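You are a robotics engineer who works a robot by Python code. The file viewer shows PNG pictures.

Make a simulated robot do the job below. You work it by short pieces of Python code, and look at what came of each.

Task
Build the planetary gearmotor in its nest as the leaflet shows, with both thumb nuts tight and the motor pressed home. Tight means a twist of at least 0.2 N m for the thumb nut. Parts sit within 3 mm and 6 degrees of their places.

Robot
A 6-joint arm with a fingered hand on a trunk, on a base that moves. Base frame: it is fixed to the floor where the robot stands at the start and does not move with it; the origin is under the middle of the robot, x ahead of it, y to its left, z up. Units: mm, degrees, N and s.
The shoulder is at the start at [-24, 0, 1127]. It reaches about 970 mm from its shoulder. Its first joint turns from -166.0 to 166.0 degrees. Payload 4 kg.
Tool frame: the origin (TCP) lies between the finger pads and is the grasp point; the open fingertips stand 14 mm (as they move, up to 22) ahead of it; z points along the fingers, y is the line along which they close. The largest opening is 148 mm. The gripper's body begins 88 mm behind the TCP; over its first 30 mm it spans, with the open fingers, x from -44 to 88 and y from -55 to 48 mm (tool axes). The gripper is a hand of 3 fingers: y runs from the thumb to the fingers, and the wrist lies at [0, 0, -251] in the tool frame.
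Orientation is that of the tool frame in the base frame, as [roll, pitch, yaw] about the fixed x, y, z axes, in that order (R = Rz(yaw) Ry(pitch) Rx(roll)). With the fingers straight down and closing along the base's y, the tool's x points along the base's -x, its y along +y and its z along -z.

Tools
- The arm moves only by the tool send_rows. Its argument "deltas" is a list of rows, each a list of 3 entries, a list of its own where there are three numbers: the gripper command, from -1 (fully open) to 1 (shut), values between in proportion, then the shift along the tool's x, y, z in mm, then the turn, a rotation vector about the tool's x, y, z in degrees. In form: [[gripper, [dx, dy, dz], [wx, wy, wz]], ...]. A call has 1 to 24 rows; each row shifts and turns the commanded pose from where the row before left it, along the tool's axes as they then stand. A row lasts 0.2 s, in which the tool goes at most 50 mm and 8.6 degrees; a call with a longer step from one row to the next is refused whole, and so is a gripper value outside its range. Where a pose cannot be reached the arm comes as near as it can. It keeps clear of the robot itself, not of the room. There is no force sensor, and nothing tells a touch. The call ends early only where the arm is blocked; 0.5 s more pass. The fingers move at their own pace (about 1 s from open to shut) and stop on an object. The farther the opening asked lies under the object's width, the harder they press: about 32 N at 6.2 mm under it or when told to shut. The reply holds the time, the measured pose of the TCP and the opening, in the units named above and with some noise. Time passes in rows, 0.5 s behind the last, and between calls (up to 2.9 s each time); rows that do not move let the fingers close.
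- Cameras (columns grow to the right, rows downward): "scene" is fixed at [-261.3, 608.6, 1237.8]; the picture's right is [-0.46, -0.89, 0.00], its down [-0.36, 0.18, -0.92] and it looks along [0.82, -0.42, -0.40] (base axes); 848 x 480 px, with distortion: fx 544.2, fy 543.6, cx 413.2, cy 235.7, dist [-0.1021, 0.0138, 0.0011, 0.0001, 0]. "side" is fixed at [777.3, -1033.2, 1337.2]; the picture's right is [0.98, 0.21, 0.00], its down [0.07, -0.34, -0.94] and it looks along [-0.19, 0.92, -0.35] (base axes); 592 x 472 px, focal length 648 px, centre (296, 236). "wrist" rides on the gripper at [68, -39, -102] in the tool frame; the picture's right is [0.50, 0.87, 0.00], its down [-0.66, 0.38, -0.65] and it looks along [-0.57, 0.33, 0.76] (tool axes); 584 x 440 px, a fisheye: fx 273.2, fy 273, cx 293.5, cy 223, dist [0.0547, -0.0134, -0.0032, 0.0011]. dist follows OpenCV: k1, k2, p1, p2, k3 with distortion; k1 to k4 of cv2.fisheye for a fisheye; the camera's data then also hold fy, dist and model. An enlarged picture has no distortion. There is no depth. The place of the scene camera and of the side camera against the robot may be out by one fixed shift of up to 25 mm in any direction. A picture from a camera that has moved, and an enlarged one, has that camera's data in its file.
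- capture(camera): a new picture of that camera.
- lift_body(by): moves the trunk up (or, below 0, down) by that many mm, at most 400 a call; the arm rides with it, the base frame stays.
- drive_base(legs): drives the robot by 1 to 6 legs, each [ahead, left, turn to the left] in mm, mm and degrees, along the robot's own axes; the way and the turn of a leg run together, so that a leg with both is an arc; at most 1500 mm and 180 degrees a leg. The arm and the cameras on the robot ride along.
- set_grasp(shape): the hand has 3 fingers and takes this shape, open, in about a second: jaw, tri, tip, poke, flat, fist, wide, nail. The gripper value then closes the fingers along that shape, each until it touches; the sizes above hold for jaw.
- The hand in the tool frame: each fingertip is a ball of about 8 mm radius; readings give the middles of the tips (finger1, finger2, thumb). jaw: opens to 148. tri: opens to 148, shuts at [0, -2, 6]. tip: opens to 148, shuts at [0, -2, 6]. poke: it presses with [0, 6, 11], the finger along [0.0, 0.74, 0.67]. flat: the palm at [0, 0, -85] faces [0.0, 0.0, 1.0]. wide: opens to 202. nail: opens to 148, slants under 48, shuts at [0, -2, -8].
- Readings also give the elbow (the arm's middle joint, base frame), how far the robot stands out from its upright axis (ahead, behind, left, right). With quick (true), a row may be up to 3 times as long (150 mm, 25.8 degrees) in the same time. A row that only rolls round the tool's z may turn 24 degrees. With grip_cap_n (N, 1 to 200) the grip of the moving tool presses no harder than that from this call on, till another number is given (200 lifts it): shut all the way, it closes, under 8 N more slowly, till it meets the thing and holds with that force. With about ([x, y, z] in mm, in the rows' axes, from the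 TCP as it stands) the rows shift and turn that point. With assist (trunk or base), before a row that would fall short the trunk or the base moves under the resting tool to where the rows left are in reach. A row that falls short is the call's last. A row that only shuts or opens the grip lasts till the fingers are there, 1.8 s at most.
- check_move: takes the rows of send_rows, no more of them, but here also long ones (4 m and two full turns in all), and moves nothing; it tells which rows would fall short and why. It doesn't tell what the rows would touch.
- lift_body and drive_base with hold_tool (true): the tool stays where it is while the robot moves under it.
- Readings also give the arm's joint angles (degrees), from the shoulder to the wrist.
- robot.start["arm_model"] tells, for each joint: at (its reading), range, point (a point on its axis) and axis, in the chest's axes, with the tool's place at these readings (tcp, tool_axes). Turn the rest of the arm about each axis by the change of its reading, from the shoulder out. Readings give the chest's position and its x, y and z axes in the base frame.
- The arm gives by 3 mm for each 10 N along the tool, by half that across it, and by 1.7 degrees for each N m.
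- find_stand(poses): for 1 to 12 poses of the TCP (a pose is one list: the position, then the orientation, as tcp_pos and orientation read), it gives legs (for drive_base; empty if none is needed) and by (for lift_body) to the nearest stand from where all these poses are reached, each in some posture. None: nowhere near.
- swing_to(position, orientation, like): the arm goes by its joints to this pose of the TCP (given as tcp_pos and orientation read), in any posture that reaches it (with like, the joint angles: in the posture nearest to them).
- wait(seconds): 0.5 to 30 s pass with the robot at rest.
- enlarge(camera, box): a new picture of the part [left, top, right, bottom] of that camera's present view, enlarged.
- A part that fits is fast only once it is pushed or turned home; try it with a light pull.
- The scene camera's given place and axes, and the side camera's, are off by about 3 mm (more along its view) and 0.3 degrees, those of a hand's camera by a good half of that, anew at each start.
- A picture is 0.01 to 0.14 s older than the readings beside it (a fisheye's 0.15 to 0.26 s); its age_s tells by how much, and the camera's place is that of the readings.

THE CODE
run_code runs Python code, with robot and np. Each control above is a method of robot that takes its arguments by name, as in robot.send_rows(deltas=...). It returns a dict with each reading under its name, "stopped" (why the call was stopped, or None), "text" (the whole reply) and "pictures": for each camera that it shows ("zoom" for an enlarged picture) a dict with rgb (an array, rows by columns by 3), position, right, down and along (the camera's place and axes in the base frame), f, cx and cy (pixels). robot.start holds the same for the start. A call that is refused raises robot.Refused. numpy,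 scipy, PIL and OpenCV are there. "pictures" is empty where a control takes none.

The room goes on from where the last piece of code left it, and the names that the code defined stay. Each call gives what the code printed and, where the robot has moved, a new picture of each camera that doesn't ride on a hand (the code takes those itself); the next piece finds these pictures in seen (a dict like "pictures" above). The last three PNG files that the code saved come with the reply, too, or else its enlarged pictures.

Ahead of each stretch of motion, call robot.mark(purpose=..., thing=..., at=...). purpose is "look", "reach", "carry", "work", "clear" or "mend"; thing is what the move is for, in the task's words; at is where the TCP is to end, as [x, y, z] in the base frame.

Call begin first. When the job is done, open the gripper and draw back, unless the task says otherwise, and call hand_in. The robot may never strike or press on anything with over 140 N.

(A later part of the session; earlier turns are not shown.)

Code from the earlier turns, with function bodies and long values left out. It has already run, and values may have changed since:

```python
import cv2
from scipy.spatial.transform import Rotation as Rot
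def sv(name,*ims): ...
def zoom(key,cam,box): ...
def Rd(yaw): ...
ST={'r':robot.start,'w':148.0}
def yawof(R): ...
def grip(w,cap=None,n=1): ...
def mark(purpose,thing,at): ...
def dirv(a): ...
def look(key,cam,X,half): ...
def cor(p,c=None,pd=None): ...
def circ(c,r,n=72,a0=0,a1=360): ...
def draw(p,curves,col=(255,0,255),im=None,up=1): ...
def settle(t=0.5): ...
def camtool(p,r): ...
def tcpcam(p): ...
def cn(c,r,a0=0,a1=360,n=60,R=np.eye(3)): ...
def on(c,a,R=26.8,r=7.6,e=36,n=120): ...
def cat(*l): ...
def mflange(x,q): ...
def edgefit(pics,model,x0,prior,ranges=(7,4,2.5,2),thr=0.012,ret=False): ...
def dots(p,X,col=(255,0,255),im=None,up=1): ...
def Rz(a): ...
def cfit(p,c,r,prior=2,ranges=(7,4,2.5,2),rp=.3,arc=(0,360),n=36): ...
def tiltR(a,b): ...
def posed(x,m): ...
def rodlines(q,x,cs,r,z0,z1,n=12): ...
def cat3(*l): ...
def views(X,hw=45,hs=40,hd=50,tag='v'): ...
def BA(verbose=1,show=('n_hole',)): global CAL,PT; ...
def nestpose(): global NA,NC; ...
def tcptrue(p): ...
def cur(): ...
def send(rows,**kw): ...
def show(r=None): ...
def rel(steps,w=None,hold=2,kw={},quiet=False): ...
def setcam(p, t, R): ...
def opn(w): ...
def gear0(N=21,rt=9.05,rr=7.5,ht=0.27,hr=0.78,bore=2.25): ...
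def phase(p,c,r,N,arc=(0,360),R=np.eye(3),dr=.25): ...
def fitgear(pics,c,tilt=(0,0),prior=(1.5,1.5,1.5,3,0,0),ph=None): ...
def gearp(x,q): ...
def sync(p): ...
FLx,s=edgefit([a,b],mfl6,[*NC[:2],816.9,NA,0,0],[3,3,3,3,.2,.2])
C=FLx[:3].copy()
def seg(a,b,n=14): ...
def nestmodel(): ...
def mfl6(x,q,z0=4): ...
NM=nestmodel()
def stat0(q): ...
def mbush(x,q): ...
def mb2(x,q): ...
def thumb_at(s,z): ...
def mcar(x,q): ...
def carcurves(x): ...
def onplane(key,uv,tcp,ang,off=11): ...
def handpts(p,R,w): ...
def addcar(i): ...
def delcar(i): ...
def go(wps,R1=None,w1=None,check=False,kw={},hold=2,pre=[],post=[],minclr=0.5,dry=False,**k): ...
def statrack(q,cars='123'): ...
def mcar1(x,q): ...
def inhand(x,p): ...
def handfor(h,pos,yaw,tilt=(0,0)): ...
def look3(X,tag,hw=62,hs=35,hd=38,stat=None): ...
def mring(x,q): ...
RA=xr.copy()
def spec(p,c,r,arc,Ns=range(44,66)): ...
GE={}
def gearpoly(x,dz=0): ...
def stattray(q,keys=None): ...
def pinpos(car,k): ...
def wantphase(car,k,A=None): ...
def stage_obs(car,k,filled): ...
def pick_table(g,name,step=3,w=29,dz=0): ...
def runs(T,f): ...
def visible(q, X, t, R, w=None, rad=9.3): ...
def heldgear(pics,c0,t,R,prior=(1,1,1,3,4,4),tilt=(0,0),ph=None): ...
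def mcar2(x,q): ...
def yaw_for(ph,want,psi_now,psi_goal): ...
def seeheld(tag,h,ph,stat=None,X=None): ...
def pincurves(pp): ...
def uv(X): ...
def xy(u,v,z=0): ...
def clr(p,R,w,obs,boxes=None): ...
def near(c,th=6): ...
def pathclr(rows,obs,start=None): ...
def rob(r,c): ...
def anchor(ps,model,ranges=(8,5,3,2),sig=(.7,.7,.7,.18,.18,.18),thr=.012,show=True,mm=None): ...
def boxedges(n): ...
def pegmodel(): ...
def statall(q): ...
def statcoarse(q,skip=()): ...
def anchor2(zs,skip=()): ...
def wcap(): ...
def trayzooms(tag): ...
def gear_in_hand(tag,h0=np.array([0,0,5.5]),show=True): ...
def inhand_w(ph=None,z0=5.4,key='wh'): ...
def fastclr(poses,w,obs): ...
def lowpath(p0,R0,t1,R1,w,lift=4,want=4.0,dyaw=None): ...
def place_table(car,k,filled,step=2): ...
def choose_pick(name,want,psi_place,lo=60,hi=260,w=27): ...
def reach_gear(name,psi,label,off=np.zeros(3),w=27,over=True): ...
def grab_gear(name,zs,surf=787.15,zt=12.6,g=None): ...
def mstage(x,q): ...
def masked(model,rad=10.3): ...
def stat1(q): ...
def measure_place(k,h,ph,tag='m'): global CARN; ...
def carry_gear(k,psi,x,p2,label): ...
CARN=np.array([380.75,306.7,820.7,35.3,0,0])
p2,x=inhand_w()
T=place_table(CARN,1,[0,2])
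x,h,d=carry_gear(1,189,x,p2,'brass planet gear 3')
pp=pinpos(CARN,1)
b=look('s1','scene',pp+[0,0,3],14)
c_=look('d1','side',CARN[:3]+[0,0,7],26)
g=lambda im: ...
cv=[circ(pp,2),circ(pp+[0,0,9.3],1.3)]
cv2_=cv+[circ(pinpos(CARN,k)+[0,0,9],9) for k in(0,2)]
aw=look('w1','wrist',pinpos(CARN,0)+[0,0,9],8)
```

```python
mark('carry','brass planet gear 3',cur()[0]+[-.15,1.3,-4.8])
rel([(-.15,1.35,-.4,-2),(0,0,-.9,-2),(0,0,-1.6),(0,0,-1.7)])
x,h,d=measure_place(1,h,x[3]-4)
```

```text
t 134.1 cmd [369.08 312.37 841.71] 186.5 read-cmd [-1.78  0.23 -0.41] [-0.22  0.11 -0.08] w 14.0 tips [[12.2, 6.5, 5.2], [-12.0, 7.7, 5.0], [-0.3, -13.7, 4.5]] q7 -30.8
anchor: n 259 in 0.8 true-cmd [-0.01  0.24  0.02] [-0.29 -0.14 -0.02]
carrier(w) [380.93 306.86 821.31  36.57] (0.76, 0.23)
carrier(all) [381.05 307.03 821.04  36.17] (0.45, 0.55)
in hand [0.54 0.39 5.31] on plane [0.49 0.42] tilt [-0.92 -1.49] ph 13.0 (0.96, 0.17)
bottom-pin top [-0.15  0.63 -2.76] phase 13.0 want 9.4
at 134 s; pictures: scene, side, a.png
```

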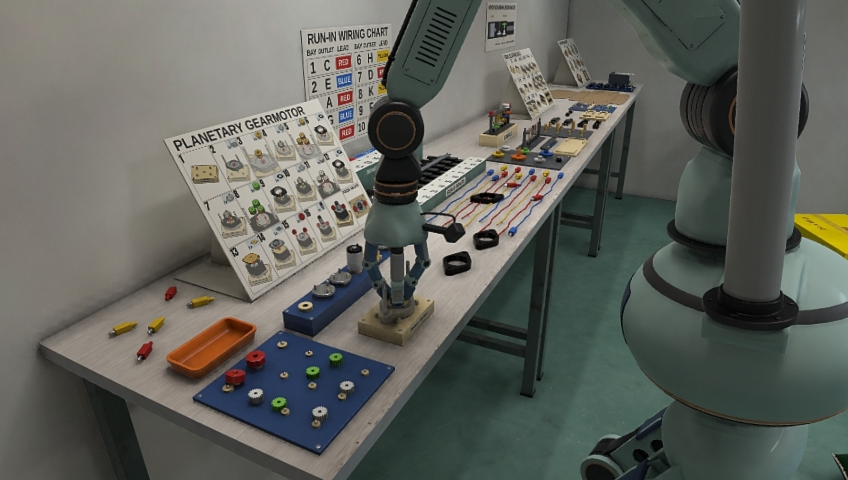

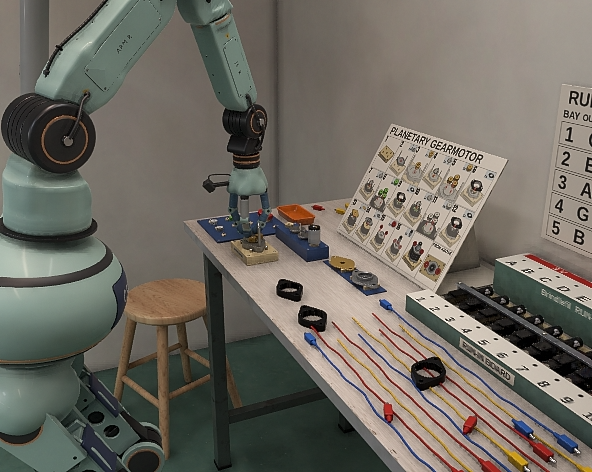

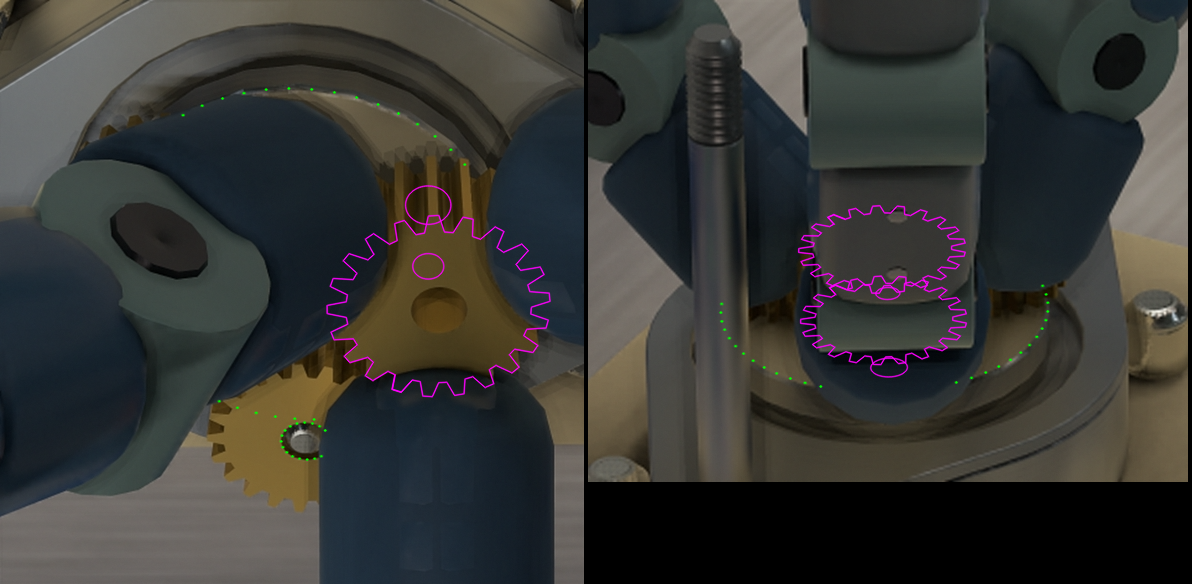

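```python
rel([(0.05,-.4,-.6)],hold=0)
mark('clear','brass planet gear 3',cur()[0]+[0,0,12])
grip(22);ST['held']=0
rel([(0,0,3),(0,0,7)],hold=2)
ST['filled']=[0,1,2]
a,b,c_=look3(CARN[:3]+[0,0,8],'q',hw=62,hs=30,hd=32)
ac=look('wc','wrist',CARN[:3]+[0,0,5],27)
cv=[circ(pinpos(CARN,k)+[0,0,9],9) for k in range(3)]
sv('a.png',draw(ac,cv),draw(b,cv)[:,130:730])
```

```text
t 134.4 cmd [369.12 311.97 841.11] 186.5 read-cmd [-1.72  0.53  0.19] [-0.22  0.11 -0.08] w 14.0 tips [[12.2, 6.5, 5.2], [-12.0, 7.7, 5.0], [-0.3, -13.7, 4.5]] q7 -30.8
t 135.3 cmd [369.12 311.97 841.11] 186.5 read-cmd [-1.82  0.63  0.29] [-0.22  0.11 -0.08] w 21.7 tips [[14.8, 8.9, 4.4], [-14.8, 9.7, 5.7], [-0.1, -17.6, 4.9]] q7 -30.8
t 136.2 cmd [369.12 311.97 851.11] 186.5 read-cmd [-0.62  0.43  0.59] [-0.22  0.11 -0.08] w 24.0 tips [[15.9, 9.3, 5.1], [-16.3, 9.8, 6.2], [-0.1, -18.3, 5.5]] q7 -31.2
anchor: n 286 in 0.78 true-cmd [-0.65 -0.54  0.26] [-0.31 -0.05  0.05]
at 136 s; pictures: scene, side, a.png
```

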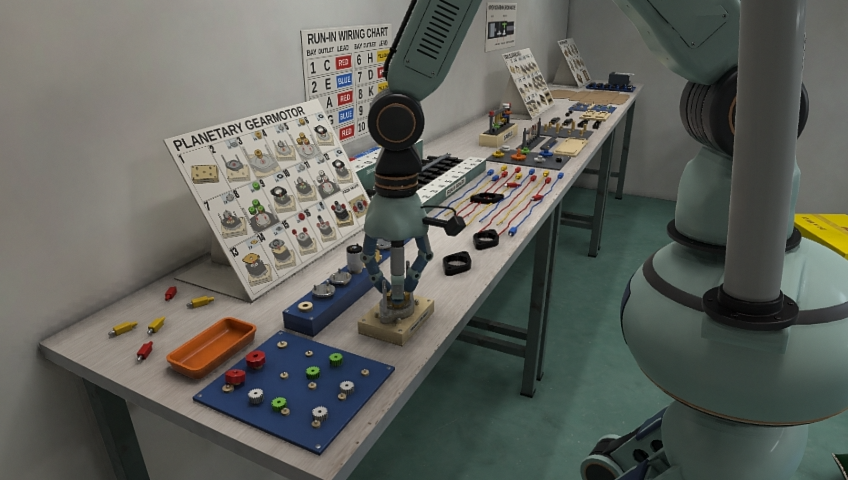

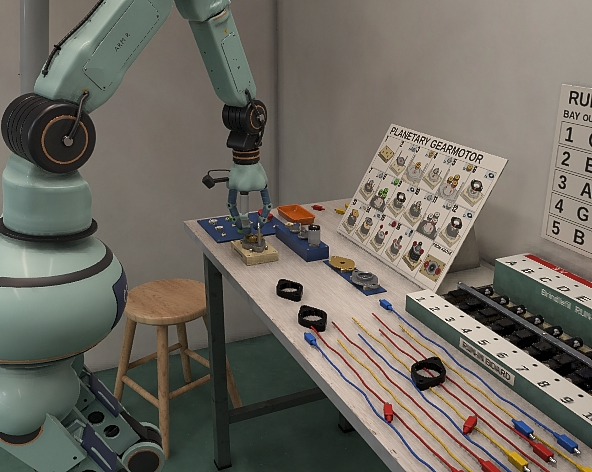

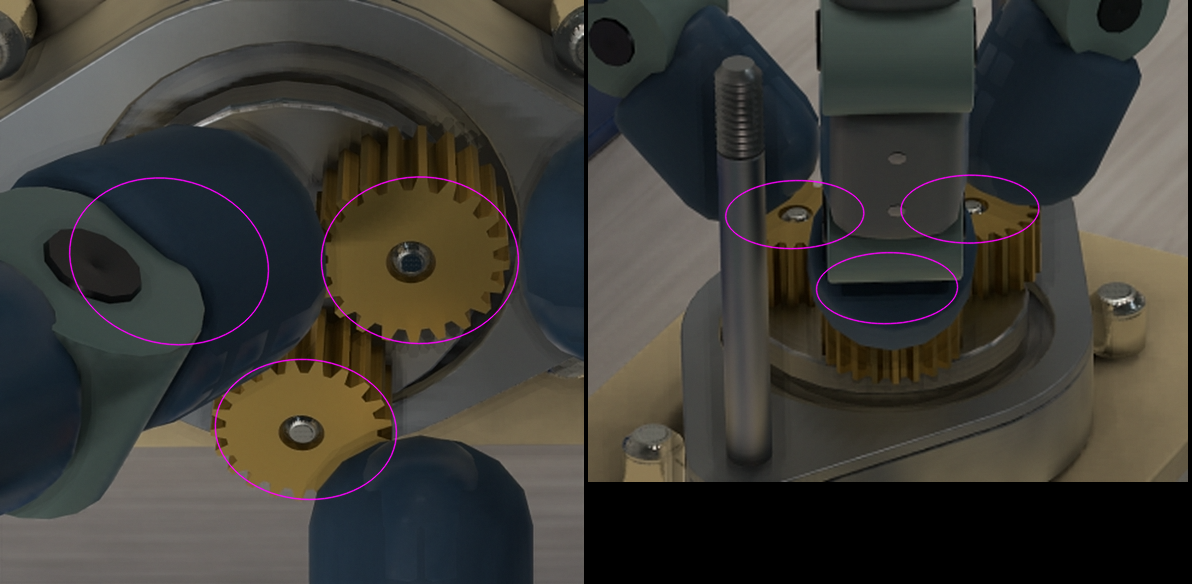

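```python
print(RA)
RB=np.r_[570,22,794.4,125,RA[4:]];RC=np.r_[783,-134,794.4,74,RA[4:]]
ims=[];RG={}
for n,r0 in(('A',RA),('B',RB),('C',RC)):
    b=look('sr'+n,'scene',r0[:3],50);c_=look('dr'+n,'side',r0[:3],50)
    r0=np.r_[r0[:4],0,0,26.8,7.8,3.3]
    xr,s=edgefit([b,c_],mring,r0,[3,3,.3,4,0,0,0,0,0],ranges=(14,8,4,2));print(n,xr[:4],s);RG[n]=xr
    ims.append(np.vstack([cv2.resize(dots(b,mring(xr,cor(b))[0]),(500,283)),cv2.resize(dots(c_,mring(xr,cor(c_))[0]),(500,399))]))
sv('a.png',*ims)
l=zoom('lf','scene',[160,95,390,305]);sv('b.png',l['rgb'])
```

```text
[505.63 123.41 794.36 125.86   0.     0.    26.81   7.86   3.29]
A [505.61 123.42 794.42 125.79] (0.97, 0.28)
B [572.82  19.22 794.71 125.32] (0.38, 0.39)
C [ 783.98 -133.27  795.33   73.33] (0.94, 0.43)
at 136 s; pictures: a.png, b.png
```

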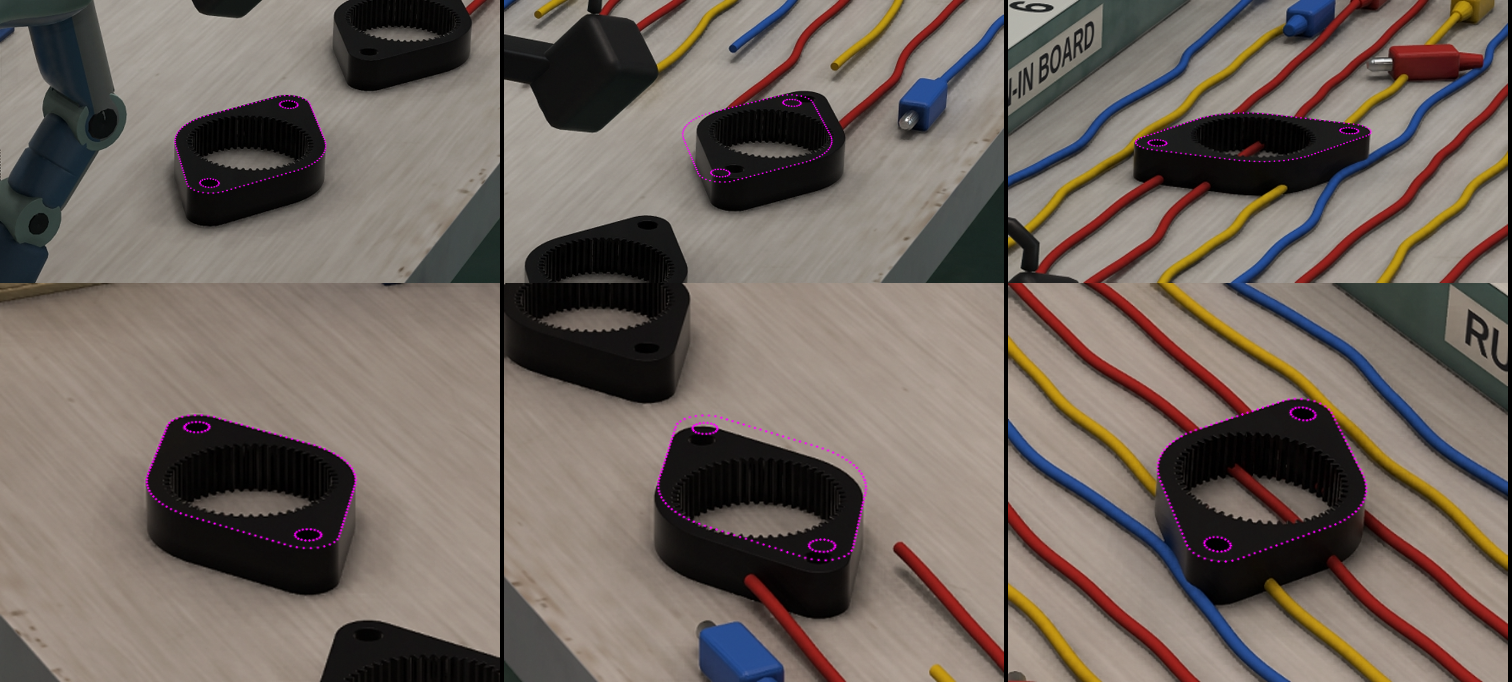

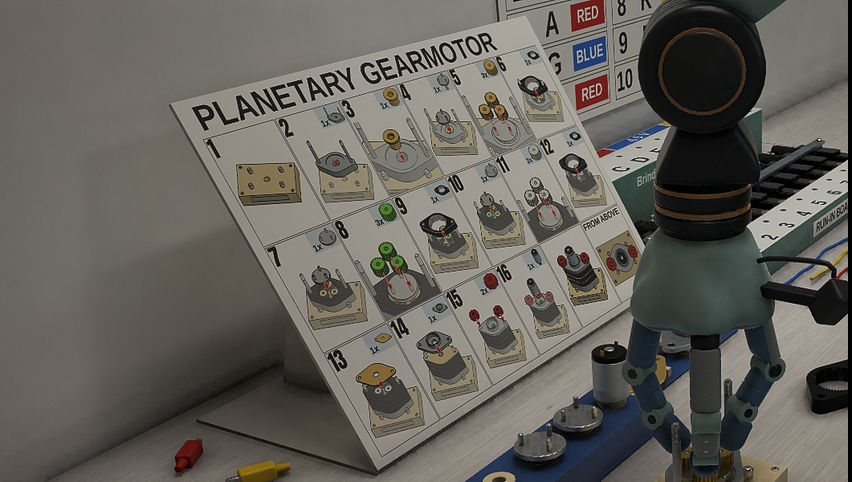

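```python
def ringfull(x,q): return mring(x,q)
def reach_ring(n,psi,apex,label,w=71,zup=896,hover=17):
    r=RG[n];p,R=cur();tg=np.r_[(r[:3]-2.2*dirv(apex))[:2],r[2]+1.0];mark('reach',label,tg)
    go([np.r_[p[:2],zup],np.r_[tg[:2],zup-25],tg+[0,0,hover]],Rd(psi),w,rad=[16,40],rs=(zup-p[2],25),ws=(zup-p[2],25),vslow=((0,50),(12,10)),check=True,minclr=1)
    wcap();a=look('wr','wrist',r[:3],52);return a
a=reach_ring('A',125.8,215.8,'ring 1')
ST['true']=tcptrue(a)
mm=masked(mring);anchor(a,lambda q:mm(RG['A'],q),ranges=(14,8,4,2),sig=(1,1,1,.18,.18,.18))
sv('a.png',dots(a,mm(RG['A'],cor(a))[0]),ST['wv']['rgb'])
```

```text
clearance {'rodR': 5.3}
15 rows; t 139.4 cmd [507.39 124.71 812.42] 125.8 read-cmd [-1.19 -1.31 -0.82] [ 0.16  0.12 -0.1 ] w 71.5 tips [[36.8, 20.8, 6.0], [-37.6, 21.2, 6.1], [-0.4, -44.0, 4.9]] q7 -10.0
anchor: n 154 in 0.94 true-cmd [-0.9 -0.5  0.2] [ 0.13  0.08 -0.09]
at 139 s; pictures: scene, side, a.png
```

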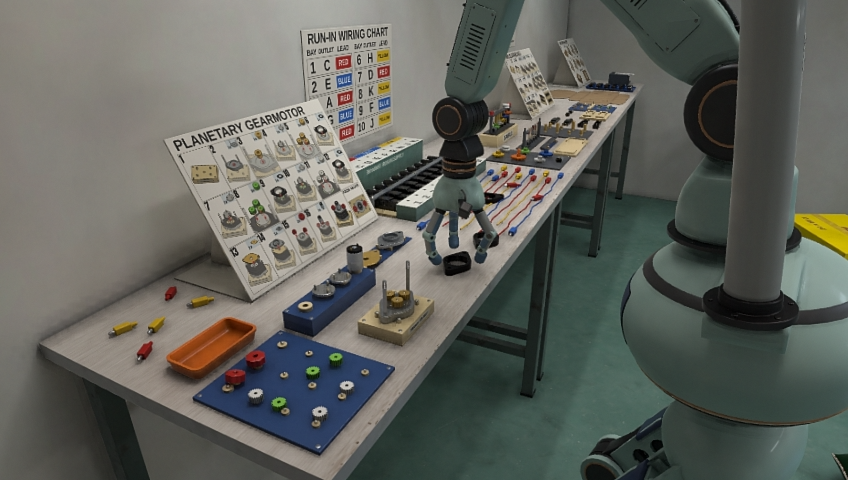

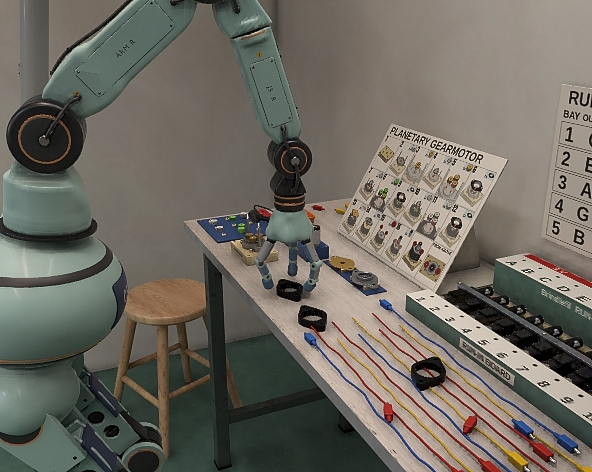

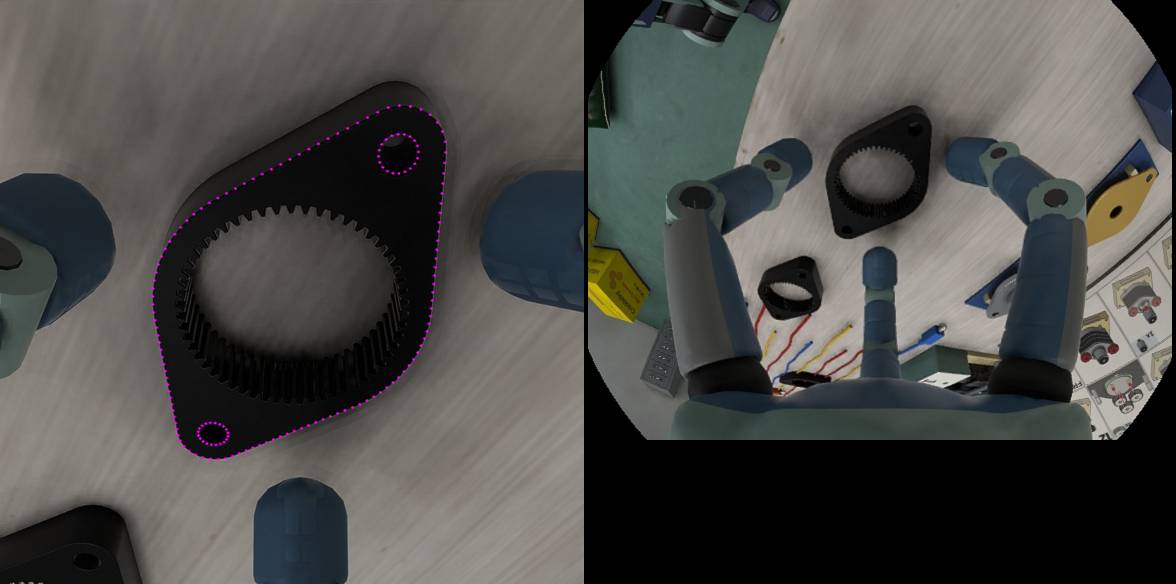

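```python
b0=look('s1st','scene',CARN[:3]+[0,0,8],36);c0=look('d1st','side',CARN[:3]+[0,0,8],40)
def ring_inhand(x0,key='wr',model=mring,prior=(1.5,1.5,1.5,2,2,2,0,0,0),ranges=(12,7,4,2),half=52):
    wcap();a=look(key,'wrist',x0[:3],half);ST['true']=tcptrue(a);mm=masked(model,rad=10.0)
    x,s=edgefit([a],mm,x0,prior,ranges=ranges);h=inhand(x,a)
    print('in hand',h[0],'rot',np.degrees(Rot.from_matrix(h[1]@np.diag([1,-1,-1.])).as_rotvec()),'pose',x[:6],s);return a,x,h,mm
def grab_ring(n,a,apex,cap=10,zt=14.0):
    r=RG[n];sync(a);p,R=cur();d=np.r_[(r[:3]-2.2*dirv(apex))[:2],781+zt]-p
    rel([(d[0],d[1],d[2]*.3),(0,0,d[2]*.42),(0,0,d[2]*.28)],hold=0)
    grip(0,cap=cap);ST['held']=57
    rel([(0,0,0),(0,0,1.5),(0,0,3),(0,0,4.5)],hold=2)
    return ring_inhand(r+[0,0,9,0,0,0,0,0,0])
held0=ST['held'];ST['held']=0
_m=masked
def masked(model,rad=10.3):
    def f(x,q):
        m=model(x,q);key=(q['cam'],len(m[0]))
        if key not in f.m:
            t,R=ST['true'];ok=visible(q,m[0],t,R,rad=rad)
            if ST.get('held') and ST['held']<20:
                c=t+R@[0,1,9];D=q['position']-m[0];D/=np.linalg.norm(D,axis=1,keepdims=True);s=np.maximum(((c-m[0])*D).sum(1),0);ok&=np.linalg.norm(m[0]+s[:,None]*D-c,axis=1)>10.2
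            f.m[key]=ok
        return tuple(v[f.m[key]] for v in m)
    f.m={};return f
a,x,h,mm=grab_ring('A',a,215.8)
b=look('sp','scene',x[:3],50)
sv('a.png',dots(a,mm(x,cor(a))[0]),dots(b,mring(x,cor(b))[0]))
sv('b.png',b0['rgb'],c0['rgb'])
```

```text
t 140.3 cmd [507.39 124.71 795.  ] 125.7 read-cmd [-0.89 -0.01  0.2 ] [-0.05 -0.02 -0.01] w 71.5 tips [[36.8, 20.8, 6.0], [-36.2, 21.0, 4.5], [-0.4, -44.0, 4.9]] q7 -9.9
t 141.6 cmd [507.39 124.71 795.  ] 125.7 read-cmd [-1.09  0.29  0.2 ] [ 0.09 -0.04 -0.01] w 54.5 tips [[29.9, 17.3, 6.7], [-29.4, 17.4, 4.8], [-0.1, -34.2, 6.2]] q7 -10.1
t 142.9 cmd [507.39 124.71 804.  ] 125.7 read-cmd [-0.99  0.79 -1.6 ] [ 0.03  0.04 -0.01] w 54.5 tips [[29.5, 16.3, 6.4], [-31.0, 16.9, 5.0], [0.3, -34.6, 5.5]] q7 -10.0
in hand [-0.04 -2.01  1.09] rot [-0.23 -0.16 -0.53] pose [505.23 123.84 802.12 126.27   0.11  -0.15] (0.95, 0.19)
at 143 s; pictures: scene, side, a.png, b.png
```

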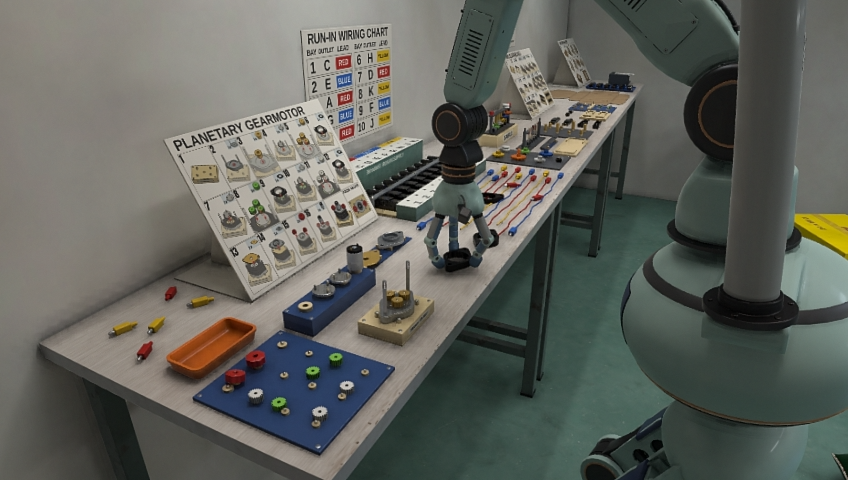

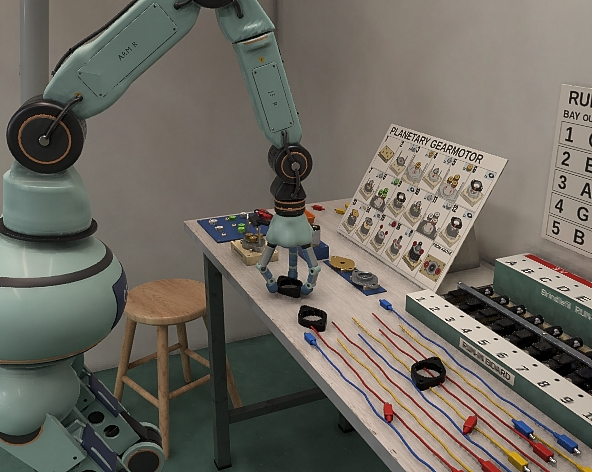

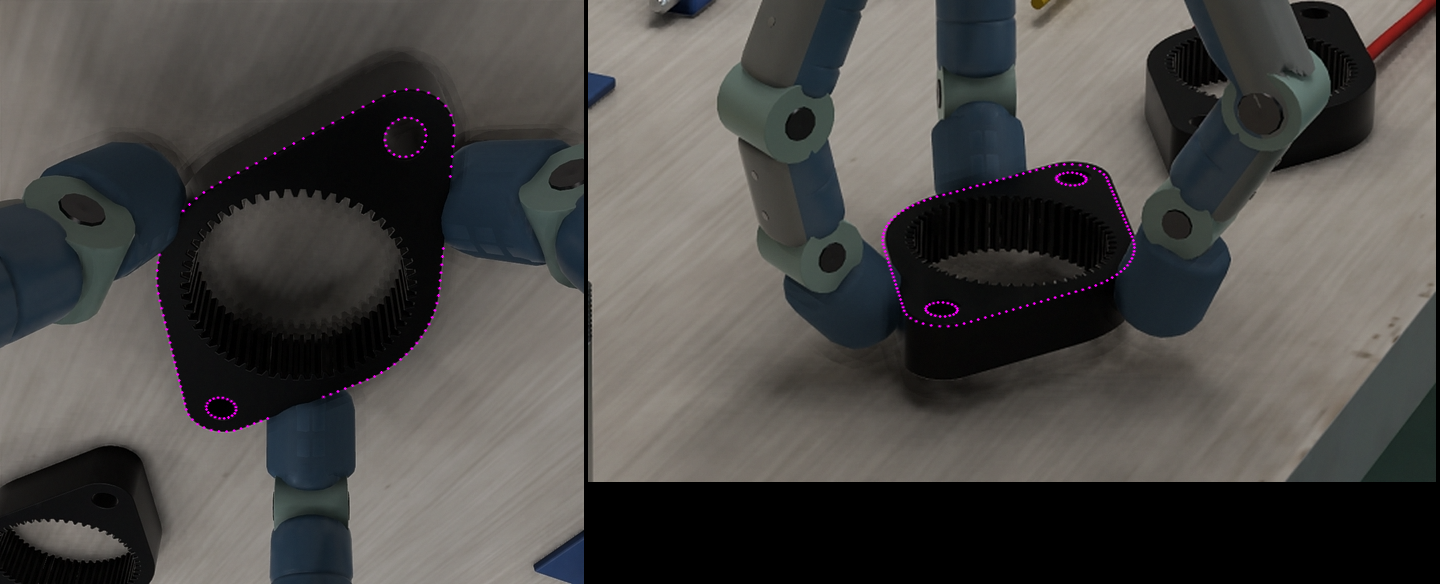

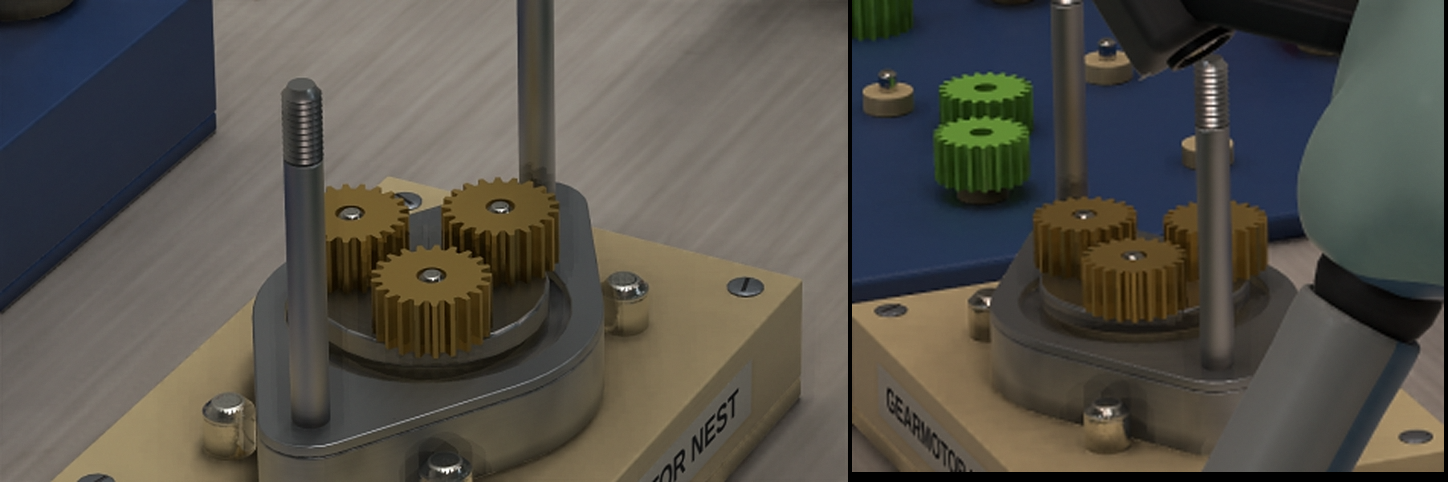

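```python
def rodtops(x,q):
    return posed(x,cat3(rodlines(q,x,[(36,0),(-36,0)],2.8,20,42)))
def carry_over(h,label,thick,gap=2.5,yaw=None,v=35,acc=9,zmid=None):
    p,R=cur();yaw=FLx[3] if yaw is None else yaw
    t1,R1=handfor(h,np.r_[FLx[:2],872.3+gap+thick],yaw);mark('carry',label,t1)
    u=p-t1;u[2]=0;L=np.linalg.norm(u);u/=L;z=t1[2]+9
    go([np.r_[p[:2],zmid or p[2]+45],np.r_[(t1+min(95,L*.6)*u)[:2],z],np.r_[t1[:2],z],t1],R1,rad=[35,50,7],v=v,acc=acc,rs=(25,40),minclr=1,check=True)
def measure_over(h,thick,model=mring,tag='o',ztop=872.3,fixed=True):
    t,R=cur();X=t+R@h[0];wcap();a=look('wa'+tag,'wrist',[*C[:2],835],75);anchor(a,stat1m(),ranges=(10,6,3,2));ST['true']=t,R=tcptrue(a)
    Rp=R@h[1];x0=np.r_[t+R@h[0],yawof(Rp),0,0,h[2] if len(h)>2 else RG['A'][6:]];x0[4:6]=np.degrees(Rot.from_matrix(Rp@Rz(-x0[3])).as_rotvec())[:2]
    aw=look('wb'+tag,'wrist',x0[:3],52);mm=masked(model,rad=10.0)
    xw,s=edgefit([aw],mm,x0,[1,1,1,2,1.5,1.5]+[0]*(len(x0)-6),ranges=(8,4,2));print('wrist',xw[:6],s,'in hand',inhand(xw,aw)[0])
    b=look('sb'+tag,'scene',x0[:3]-[0,0,12],50);c_=look('db'+tag,'side',x0[:3]-[0,0,12],52)
    xf,s=edgefit([b,c_],masked(model),xw,[1,1,1,1,1,1]+[0]*(len(x0)-6),ranges=(5,3,2));print('fixed',xf[:6],s)
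    for nm,xx in(('w',xw),('f',xf)):
        Rr=tiltR(xx[4],xx[5])@Rz(xx[3]);print(nm,'hole-rod',[(xx[:3]+Rr@[sg*36,0,-thick]-np.r_[(FLx[:3]+sg*36*dirv(FLx[3]))[:2],ztop]).round(2) for sg in(1,-1)])
    rods=[np.array([np.r_[(FLx[:3]+sg*36*dirv(FLx[3]))[:2],z] for z in(820,ztop)]) for sg in(1,-1)]
    sv('a.png',draw(aw,rods,(0,255,0),im=dots(aw,mm(xw,cor(aw))[0])),draw(b,rods,(0,255,0),im=dots(b,model(xw,cor(b))[0]))[:,100:760])
    sv('b.png',dots(a,stat1(cor(a))[0]),draw(c_,rods,(0,255,0),im=dots(c_,model(xw,cor(c_))[0])))
    return xw,xf,inhand(xw,aw)
def stat1m(): return stat1
carry_over(h,'ring 1',13.4)
xw,xf,h=measure_over(h,13.4)
```

```text
clearance {}
14 rows; t 145.8 cmd [382.88 307.92 889.28] 125.4 read-cmd [-1.48  0.88 -0.98] [-0.03 -0.06  0.04] w 55.3 tips [[29.3, 16.3, 5.6], [-31.0, 16.9, 5.0], [0.3, -34.6, 5.5]] q7 26.5
anchor: n 316 in 0.74 true-cmd [-0.31 -0.37  0.04] [-0.31 -0.05  0.01]
wrist [380.48 306.01 888.43 126.12  -0.15  -0.08] (0.93, 0.19) in hand [-0.05 -2.58  0.9 ]
fixed [380.43 306.06 887.87 125.95   0.    -0.19] (0.83, 0.27)
w hole-rod [array([-0.87, -0.84,  2.63]), array([-0.63, -0.66,  2.84])]
f hole-rod [array([-0.81, -0.69,  2.1 ]), array([-0.74, -0.64,  2.23])]
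at 146 s; pictures: scene, side, a.png, b.png
```

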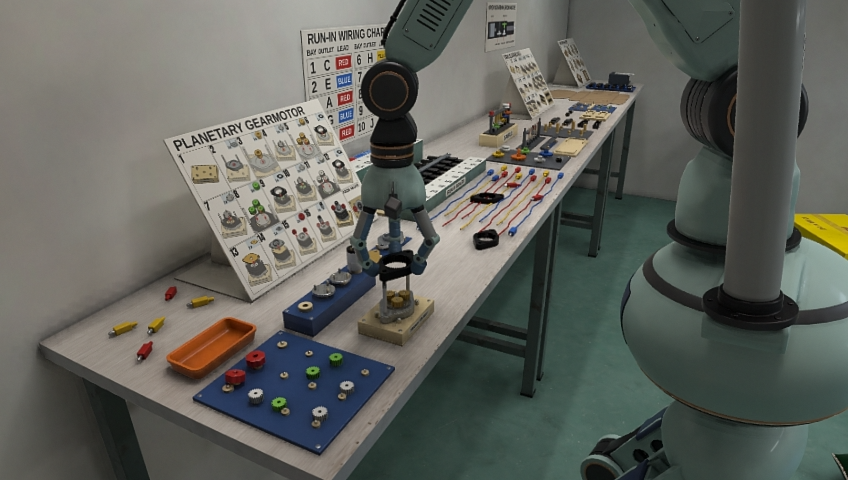

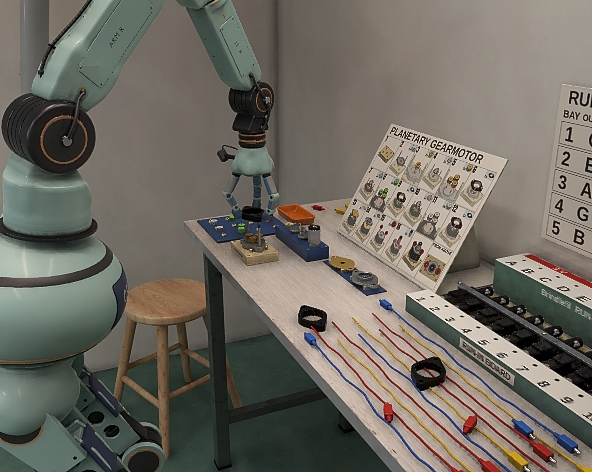

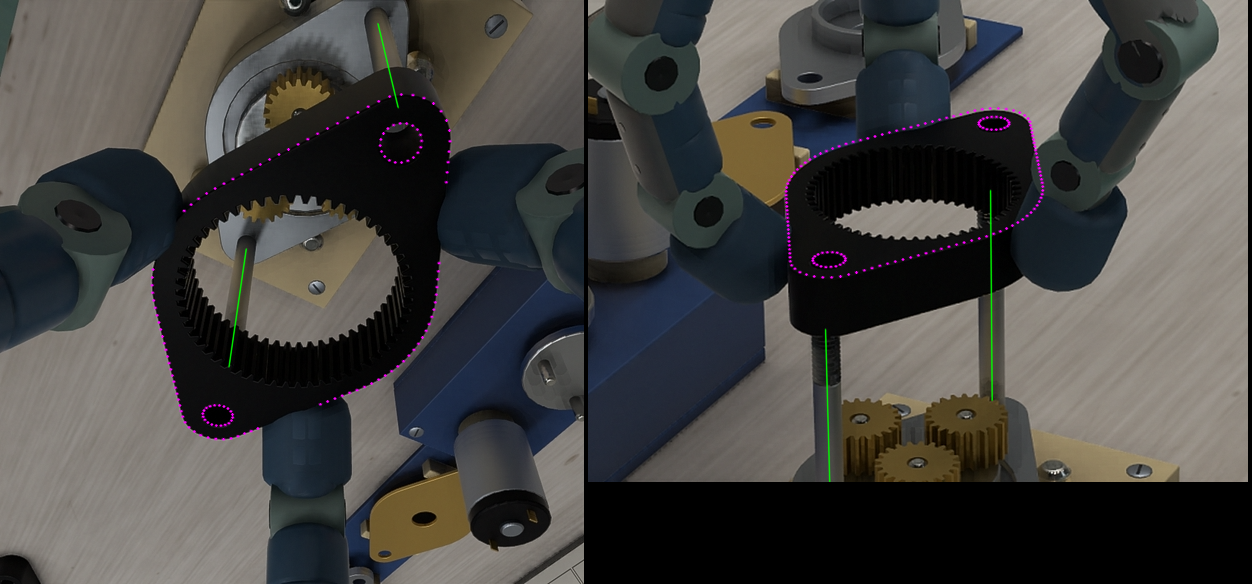

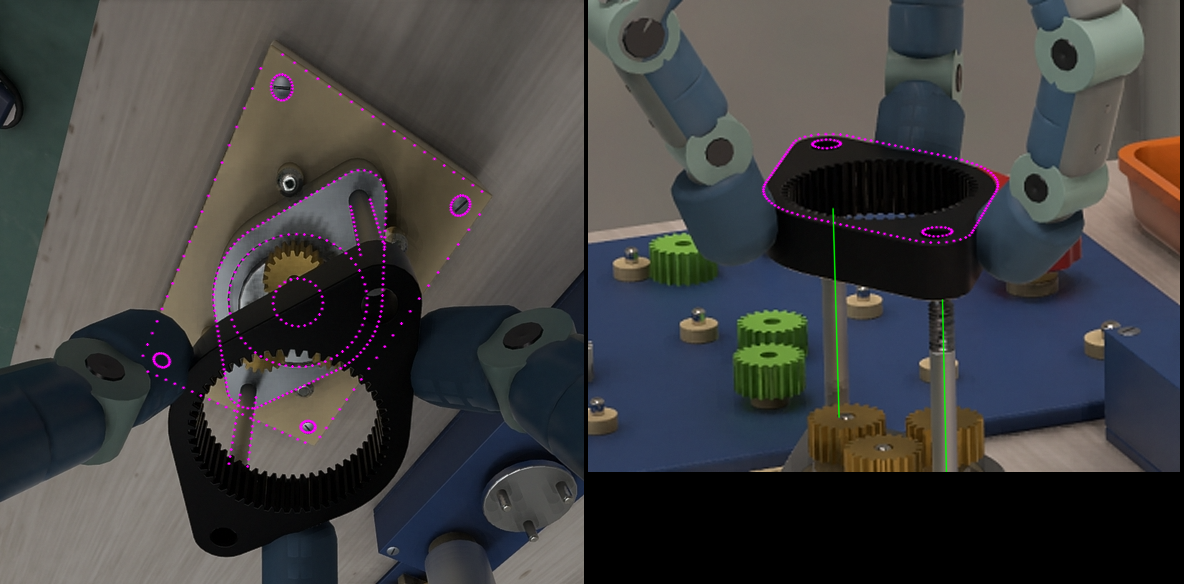

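```python
mark('carry','ring 1',np.r_[cur()[0][:2]+[.8,.75],831])
rel([(.85,.75,-.6,-.1),(0,0,-1.5),(0,0,-2),(0,0,-2.5),(0,0,-3)])
xw,xf,h=measure_over(h,13.4)
```

```text
t 147.3 cmd [383.73 308.67 879.68] 125.3 read-cmd [-2.03  0.73  0.22] [0.05 0.   0.04] w 55.3 tips [[29.3, 16.3, 5.6], [-31.0, 16.9, 5.0], [0.3, -34.6, 5.5]] q7 26.6
anchor: n 318 in 0.75 true-cmd [-0.13 -0.3  -0.18] [-0.14 -0.03  0.05]
wrist [381.45 306.72 878.74 125.81  -0.11   0.01] (0.84, 0.16) in hand [-0.12 -2.71  0.77]
fixed [381.39 306.71 878.53 125.91   0.01  -0.17] (0.83, 0.29)
w hole-rod [array([ 0.23, -0.01, -7.01]), array([ 0.15, -0.06, -6.91])]
f hole-rod [array([ 0.17, -0.02, -7.23]), array([ 0.19, -0.01, -7.12])]
at 147 s; pictures: scene, side, a.png, b.png
```

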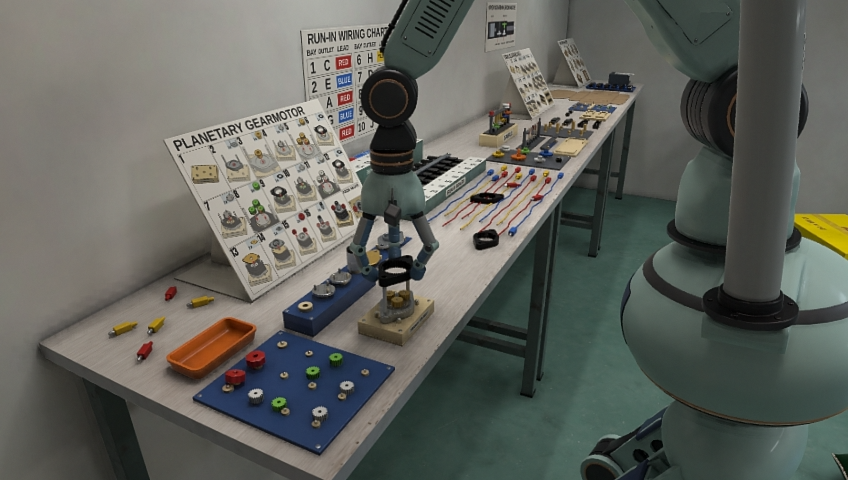

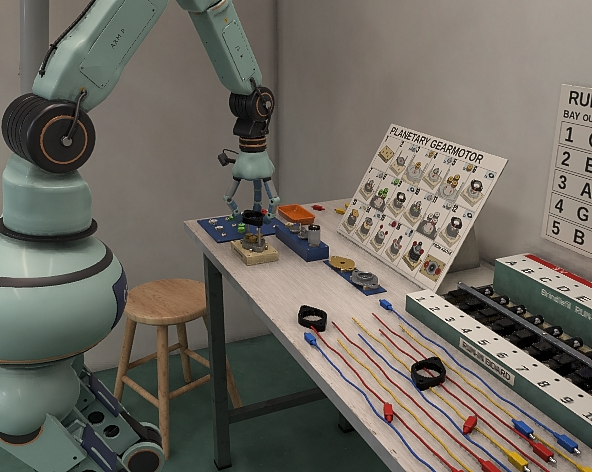

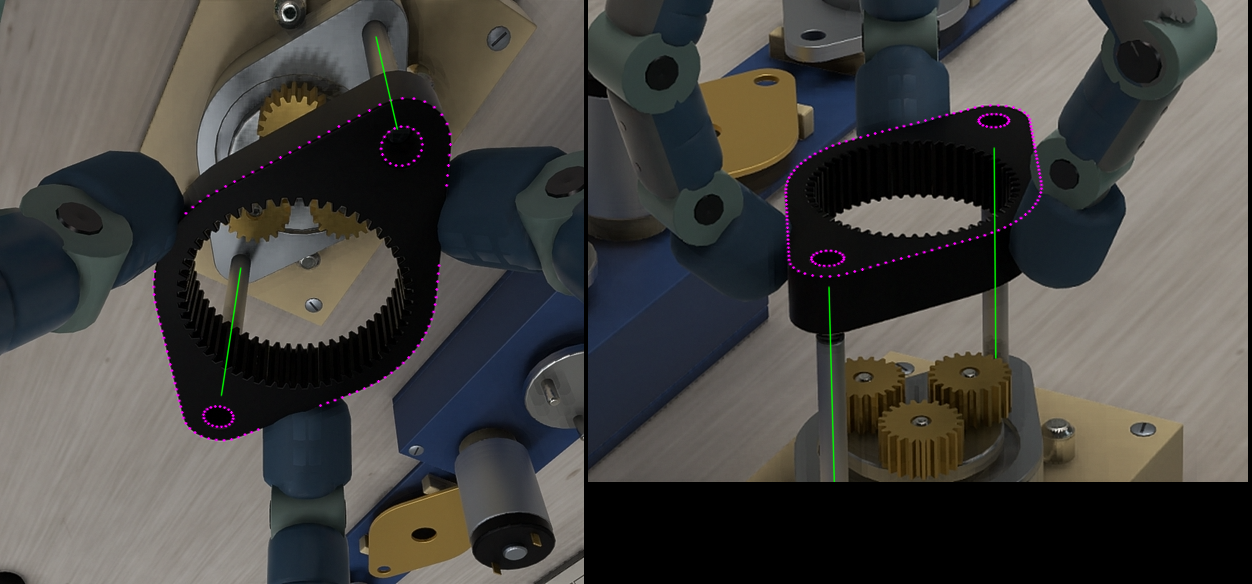

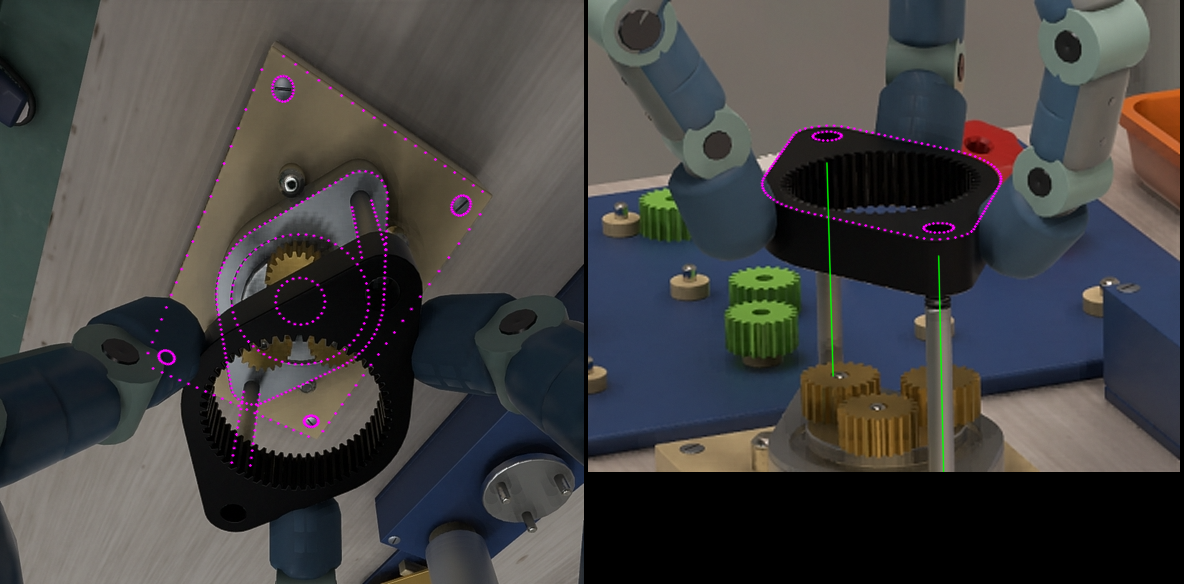

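```python
rel([(-.1,0,-4),(0,0,-7),(0,0,-8),(0,0,-7),(0,0,-5),(0,0,-3),(0,0,-2),(0,0,-2),(0,0,-2)])
xw,xf,h=measure_over(h,13.4)
```

```text
t 149.6 cmd [383.63 308.68 839.68] 125.3 read-cmd [-0.23 -0.68 -0.78] [0.05 0.   0.04] w 55.8 tips [[28.7, 15.9, 5.4], [-31.4, 15.7, 4.6], [-0.2, -35.4, 6.1]] q7 27.7
anchor: n 308 in 0.66 true-cmd [ 0.04 -0.02 -0.43] [-0.03 -0.    0.06]
wrist [381.15 306.56 838.54 125.61   0.33  -0.08] (0.88, 0.18) in hand [-0.26 -3.26  0.71]
fixed [381.3  306.73 838.48 125.71   0.16  -0.18] (0.75, 0.27)
w hole-rod [array([  0.06,   0.01, -47.02]), array([ -0.22,  -0.19, -47.3 ])]
f hole-rod [array([  0.18,   0.11, -47.2 ]), array([  0.  ,  -0.02, -47.24])]
at 150 s; pictures: scene, side, a.png, b.png
```

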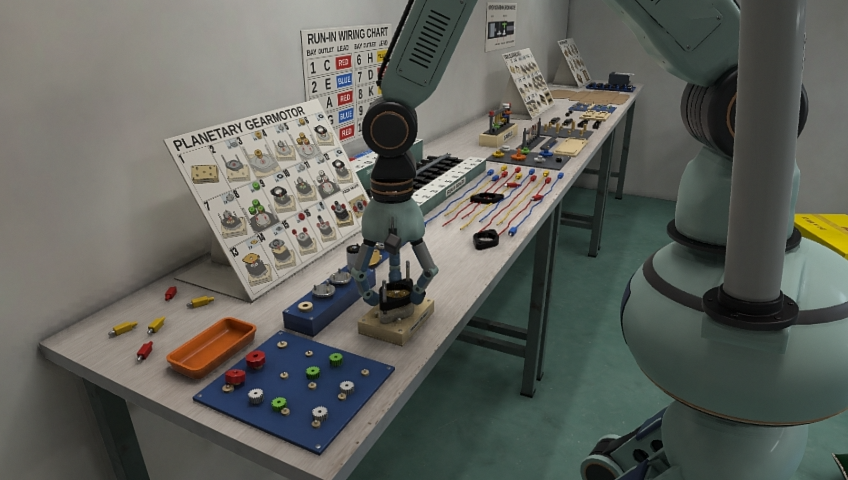

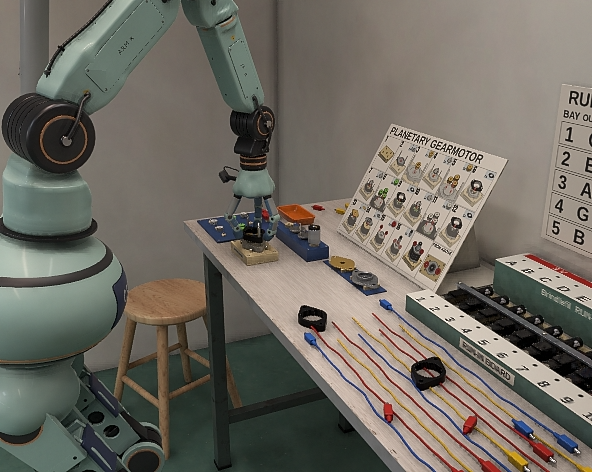

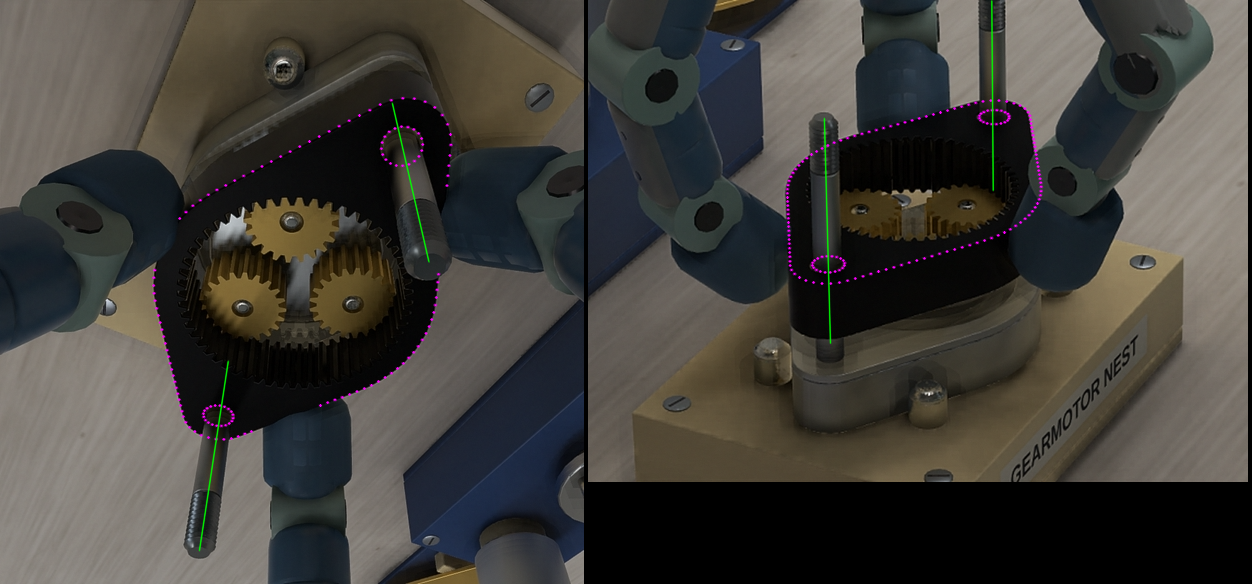

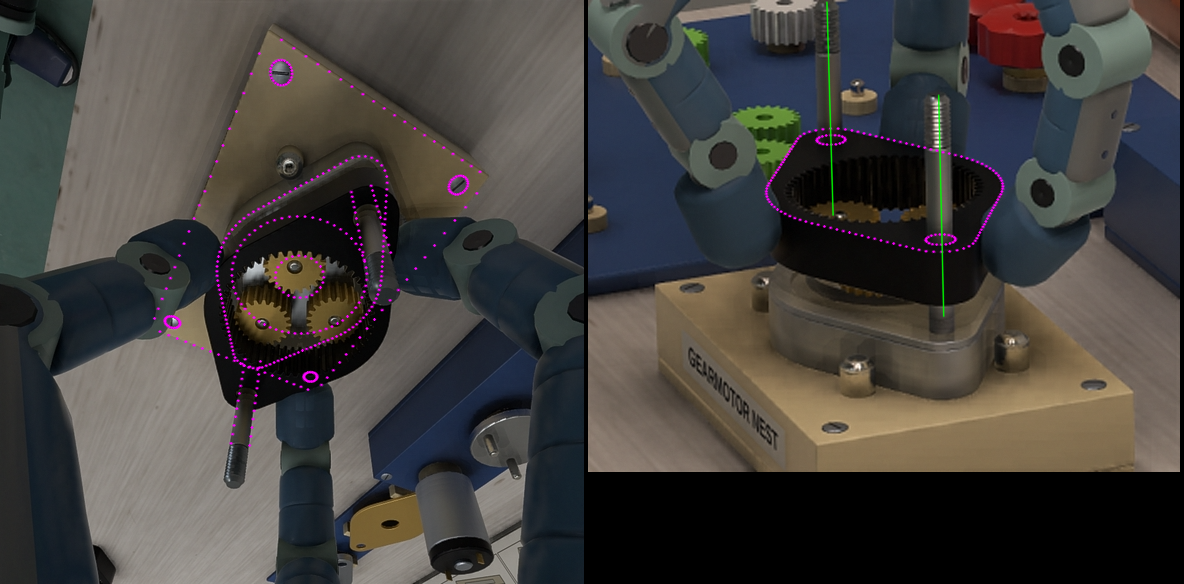

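```python
rel([(-.1,-.1,-3),(0,0,-3),(0,0,-1.8),(0,0,-.9)],hold=1)
mark('clear','ring 1',cur()[0]+[0,0,20])
grip(66);ST['held']=0
rel([(0,0,5),(0,0,11)],hold=2)
ST['z0']=17
def stat2(q): return cat3(NM,posed(FLx,rodlines(q,FLx,[(36,0),(-36,0)],2.8,ST['z0'],42)))
wcap();a=look('wa','wrist',[*C[:2],825],72);anchor(a,stat2,ranges=(8,5,3,2));ST['true']=tcptrue(a)
aw=look('wb','wrist',[*C[:2],830],50);b=look('sb','scene',[*C[:2],825],45);c_=look('db','side',[*C[:2],825],48)
x0=np.r_[C[:2],830.2,FLx[3],0,0,RG['A'][6:]];mm=masked(mring)
xr,s=edgefit([aw,b,c_],mm,x0,[1,1,1,1,1,1,0,0,0],ranges=(5,3,2));print(xr,s)
sv('a.png',dots(aw,mm(xr,cor(aw))[0]),dots(b,mm(xr,cor(b))[0]))
```

```text
t 150.7 cmd [383.53 308.58 830.98] 125.3 read-cmd [-1.63  0.22 -0.88] [0.05 0.   0.04] w 55.8 tips [[28.7, 15.9, 5.4], [-31.4, 15.7, 4.6], [-0.2, -35.4, 6.1]] q7 27.9
t 151.9 cmd [383.53 308.58 830.98] 125.3 read-cmd [-1.63  0.12 -1.08] [0.05 0.   0.04] w 65.8 tips [[35.3, 19.3, 6.2], [-35.5, 19.6, 4.6], [0.4, -40.6, 6.5]] q7 27.9
t 152.7 cmd [383.53 308.58 846.98] 125.3 read-cmd [-2.93  0.62 -1.18] [0.05 0.   0.04] w 66.1 tips [[35.3, 19.3, 6.2], [-35.5, 19.6, 4.6], [0.4, -40.6, 6.5]] q7 27.6
anchor: n 196 in 0.73 true-cmd [-0.81  0.93 -1.72] [-0.04  0.12  0.13]
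[381.08 305.96 829.92 125.56  -0.1    0.07  26.8    7.8    3.3 ] (0.78, 0.34)
at 153 s; pictures: scene, side, a.png
```

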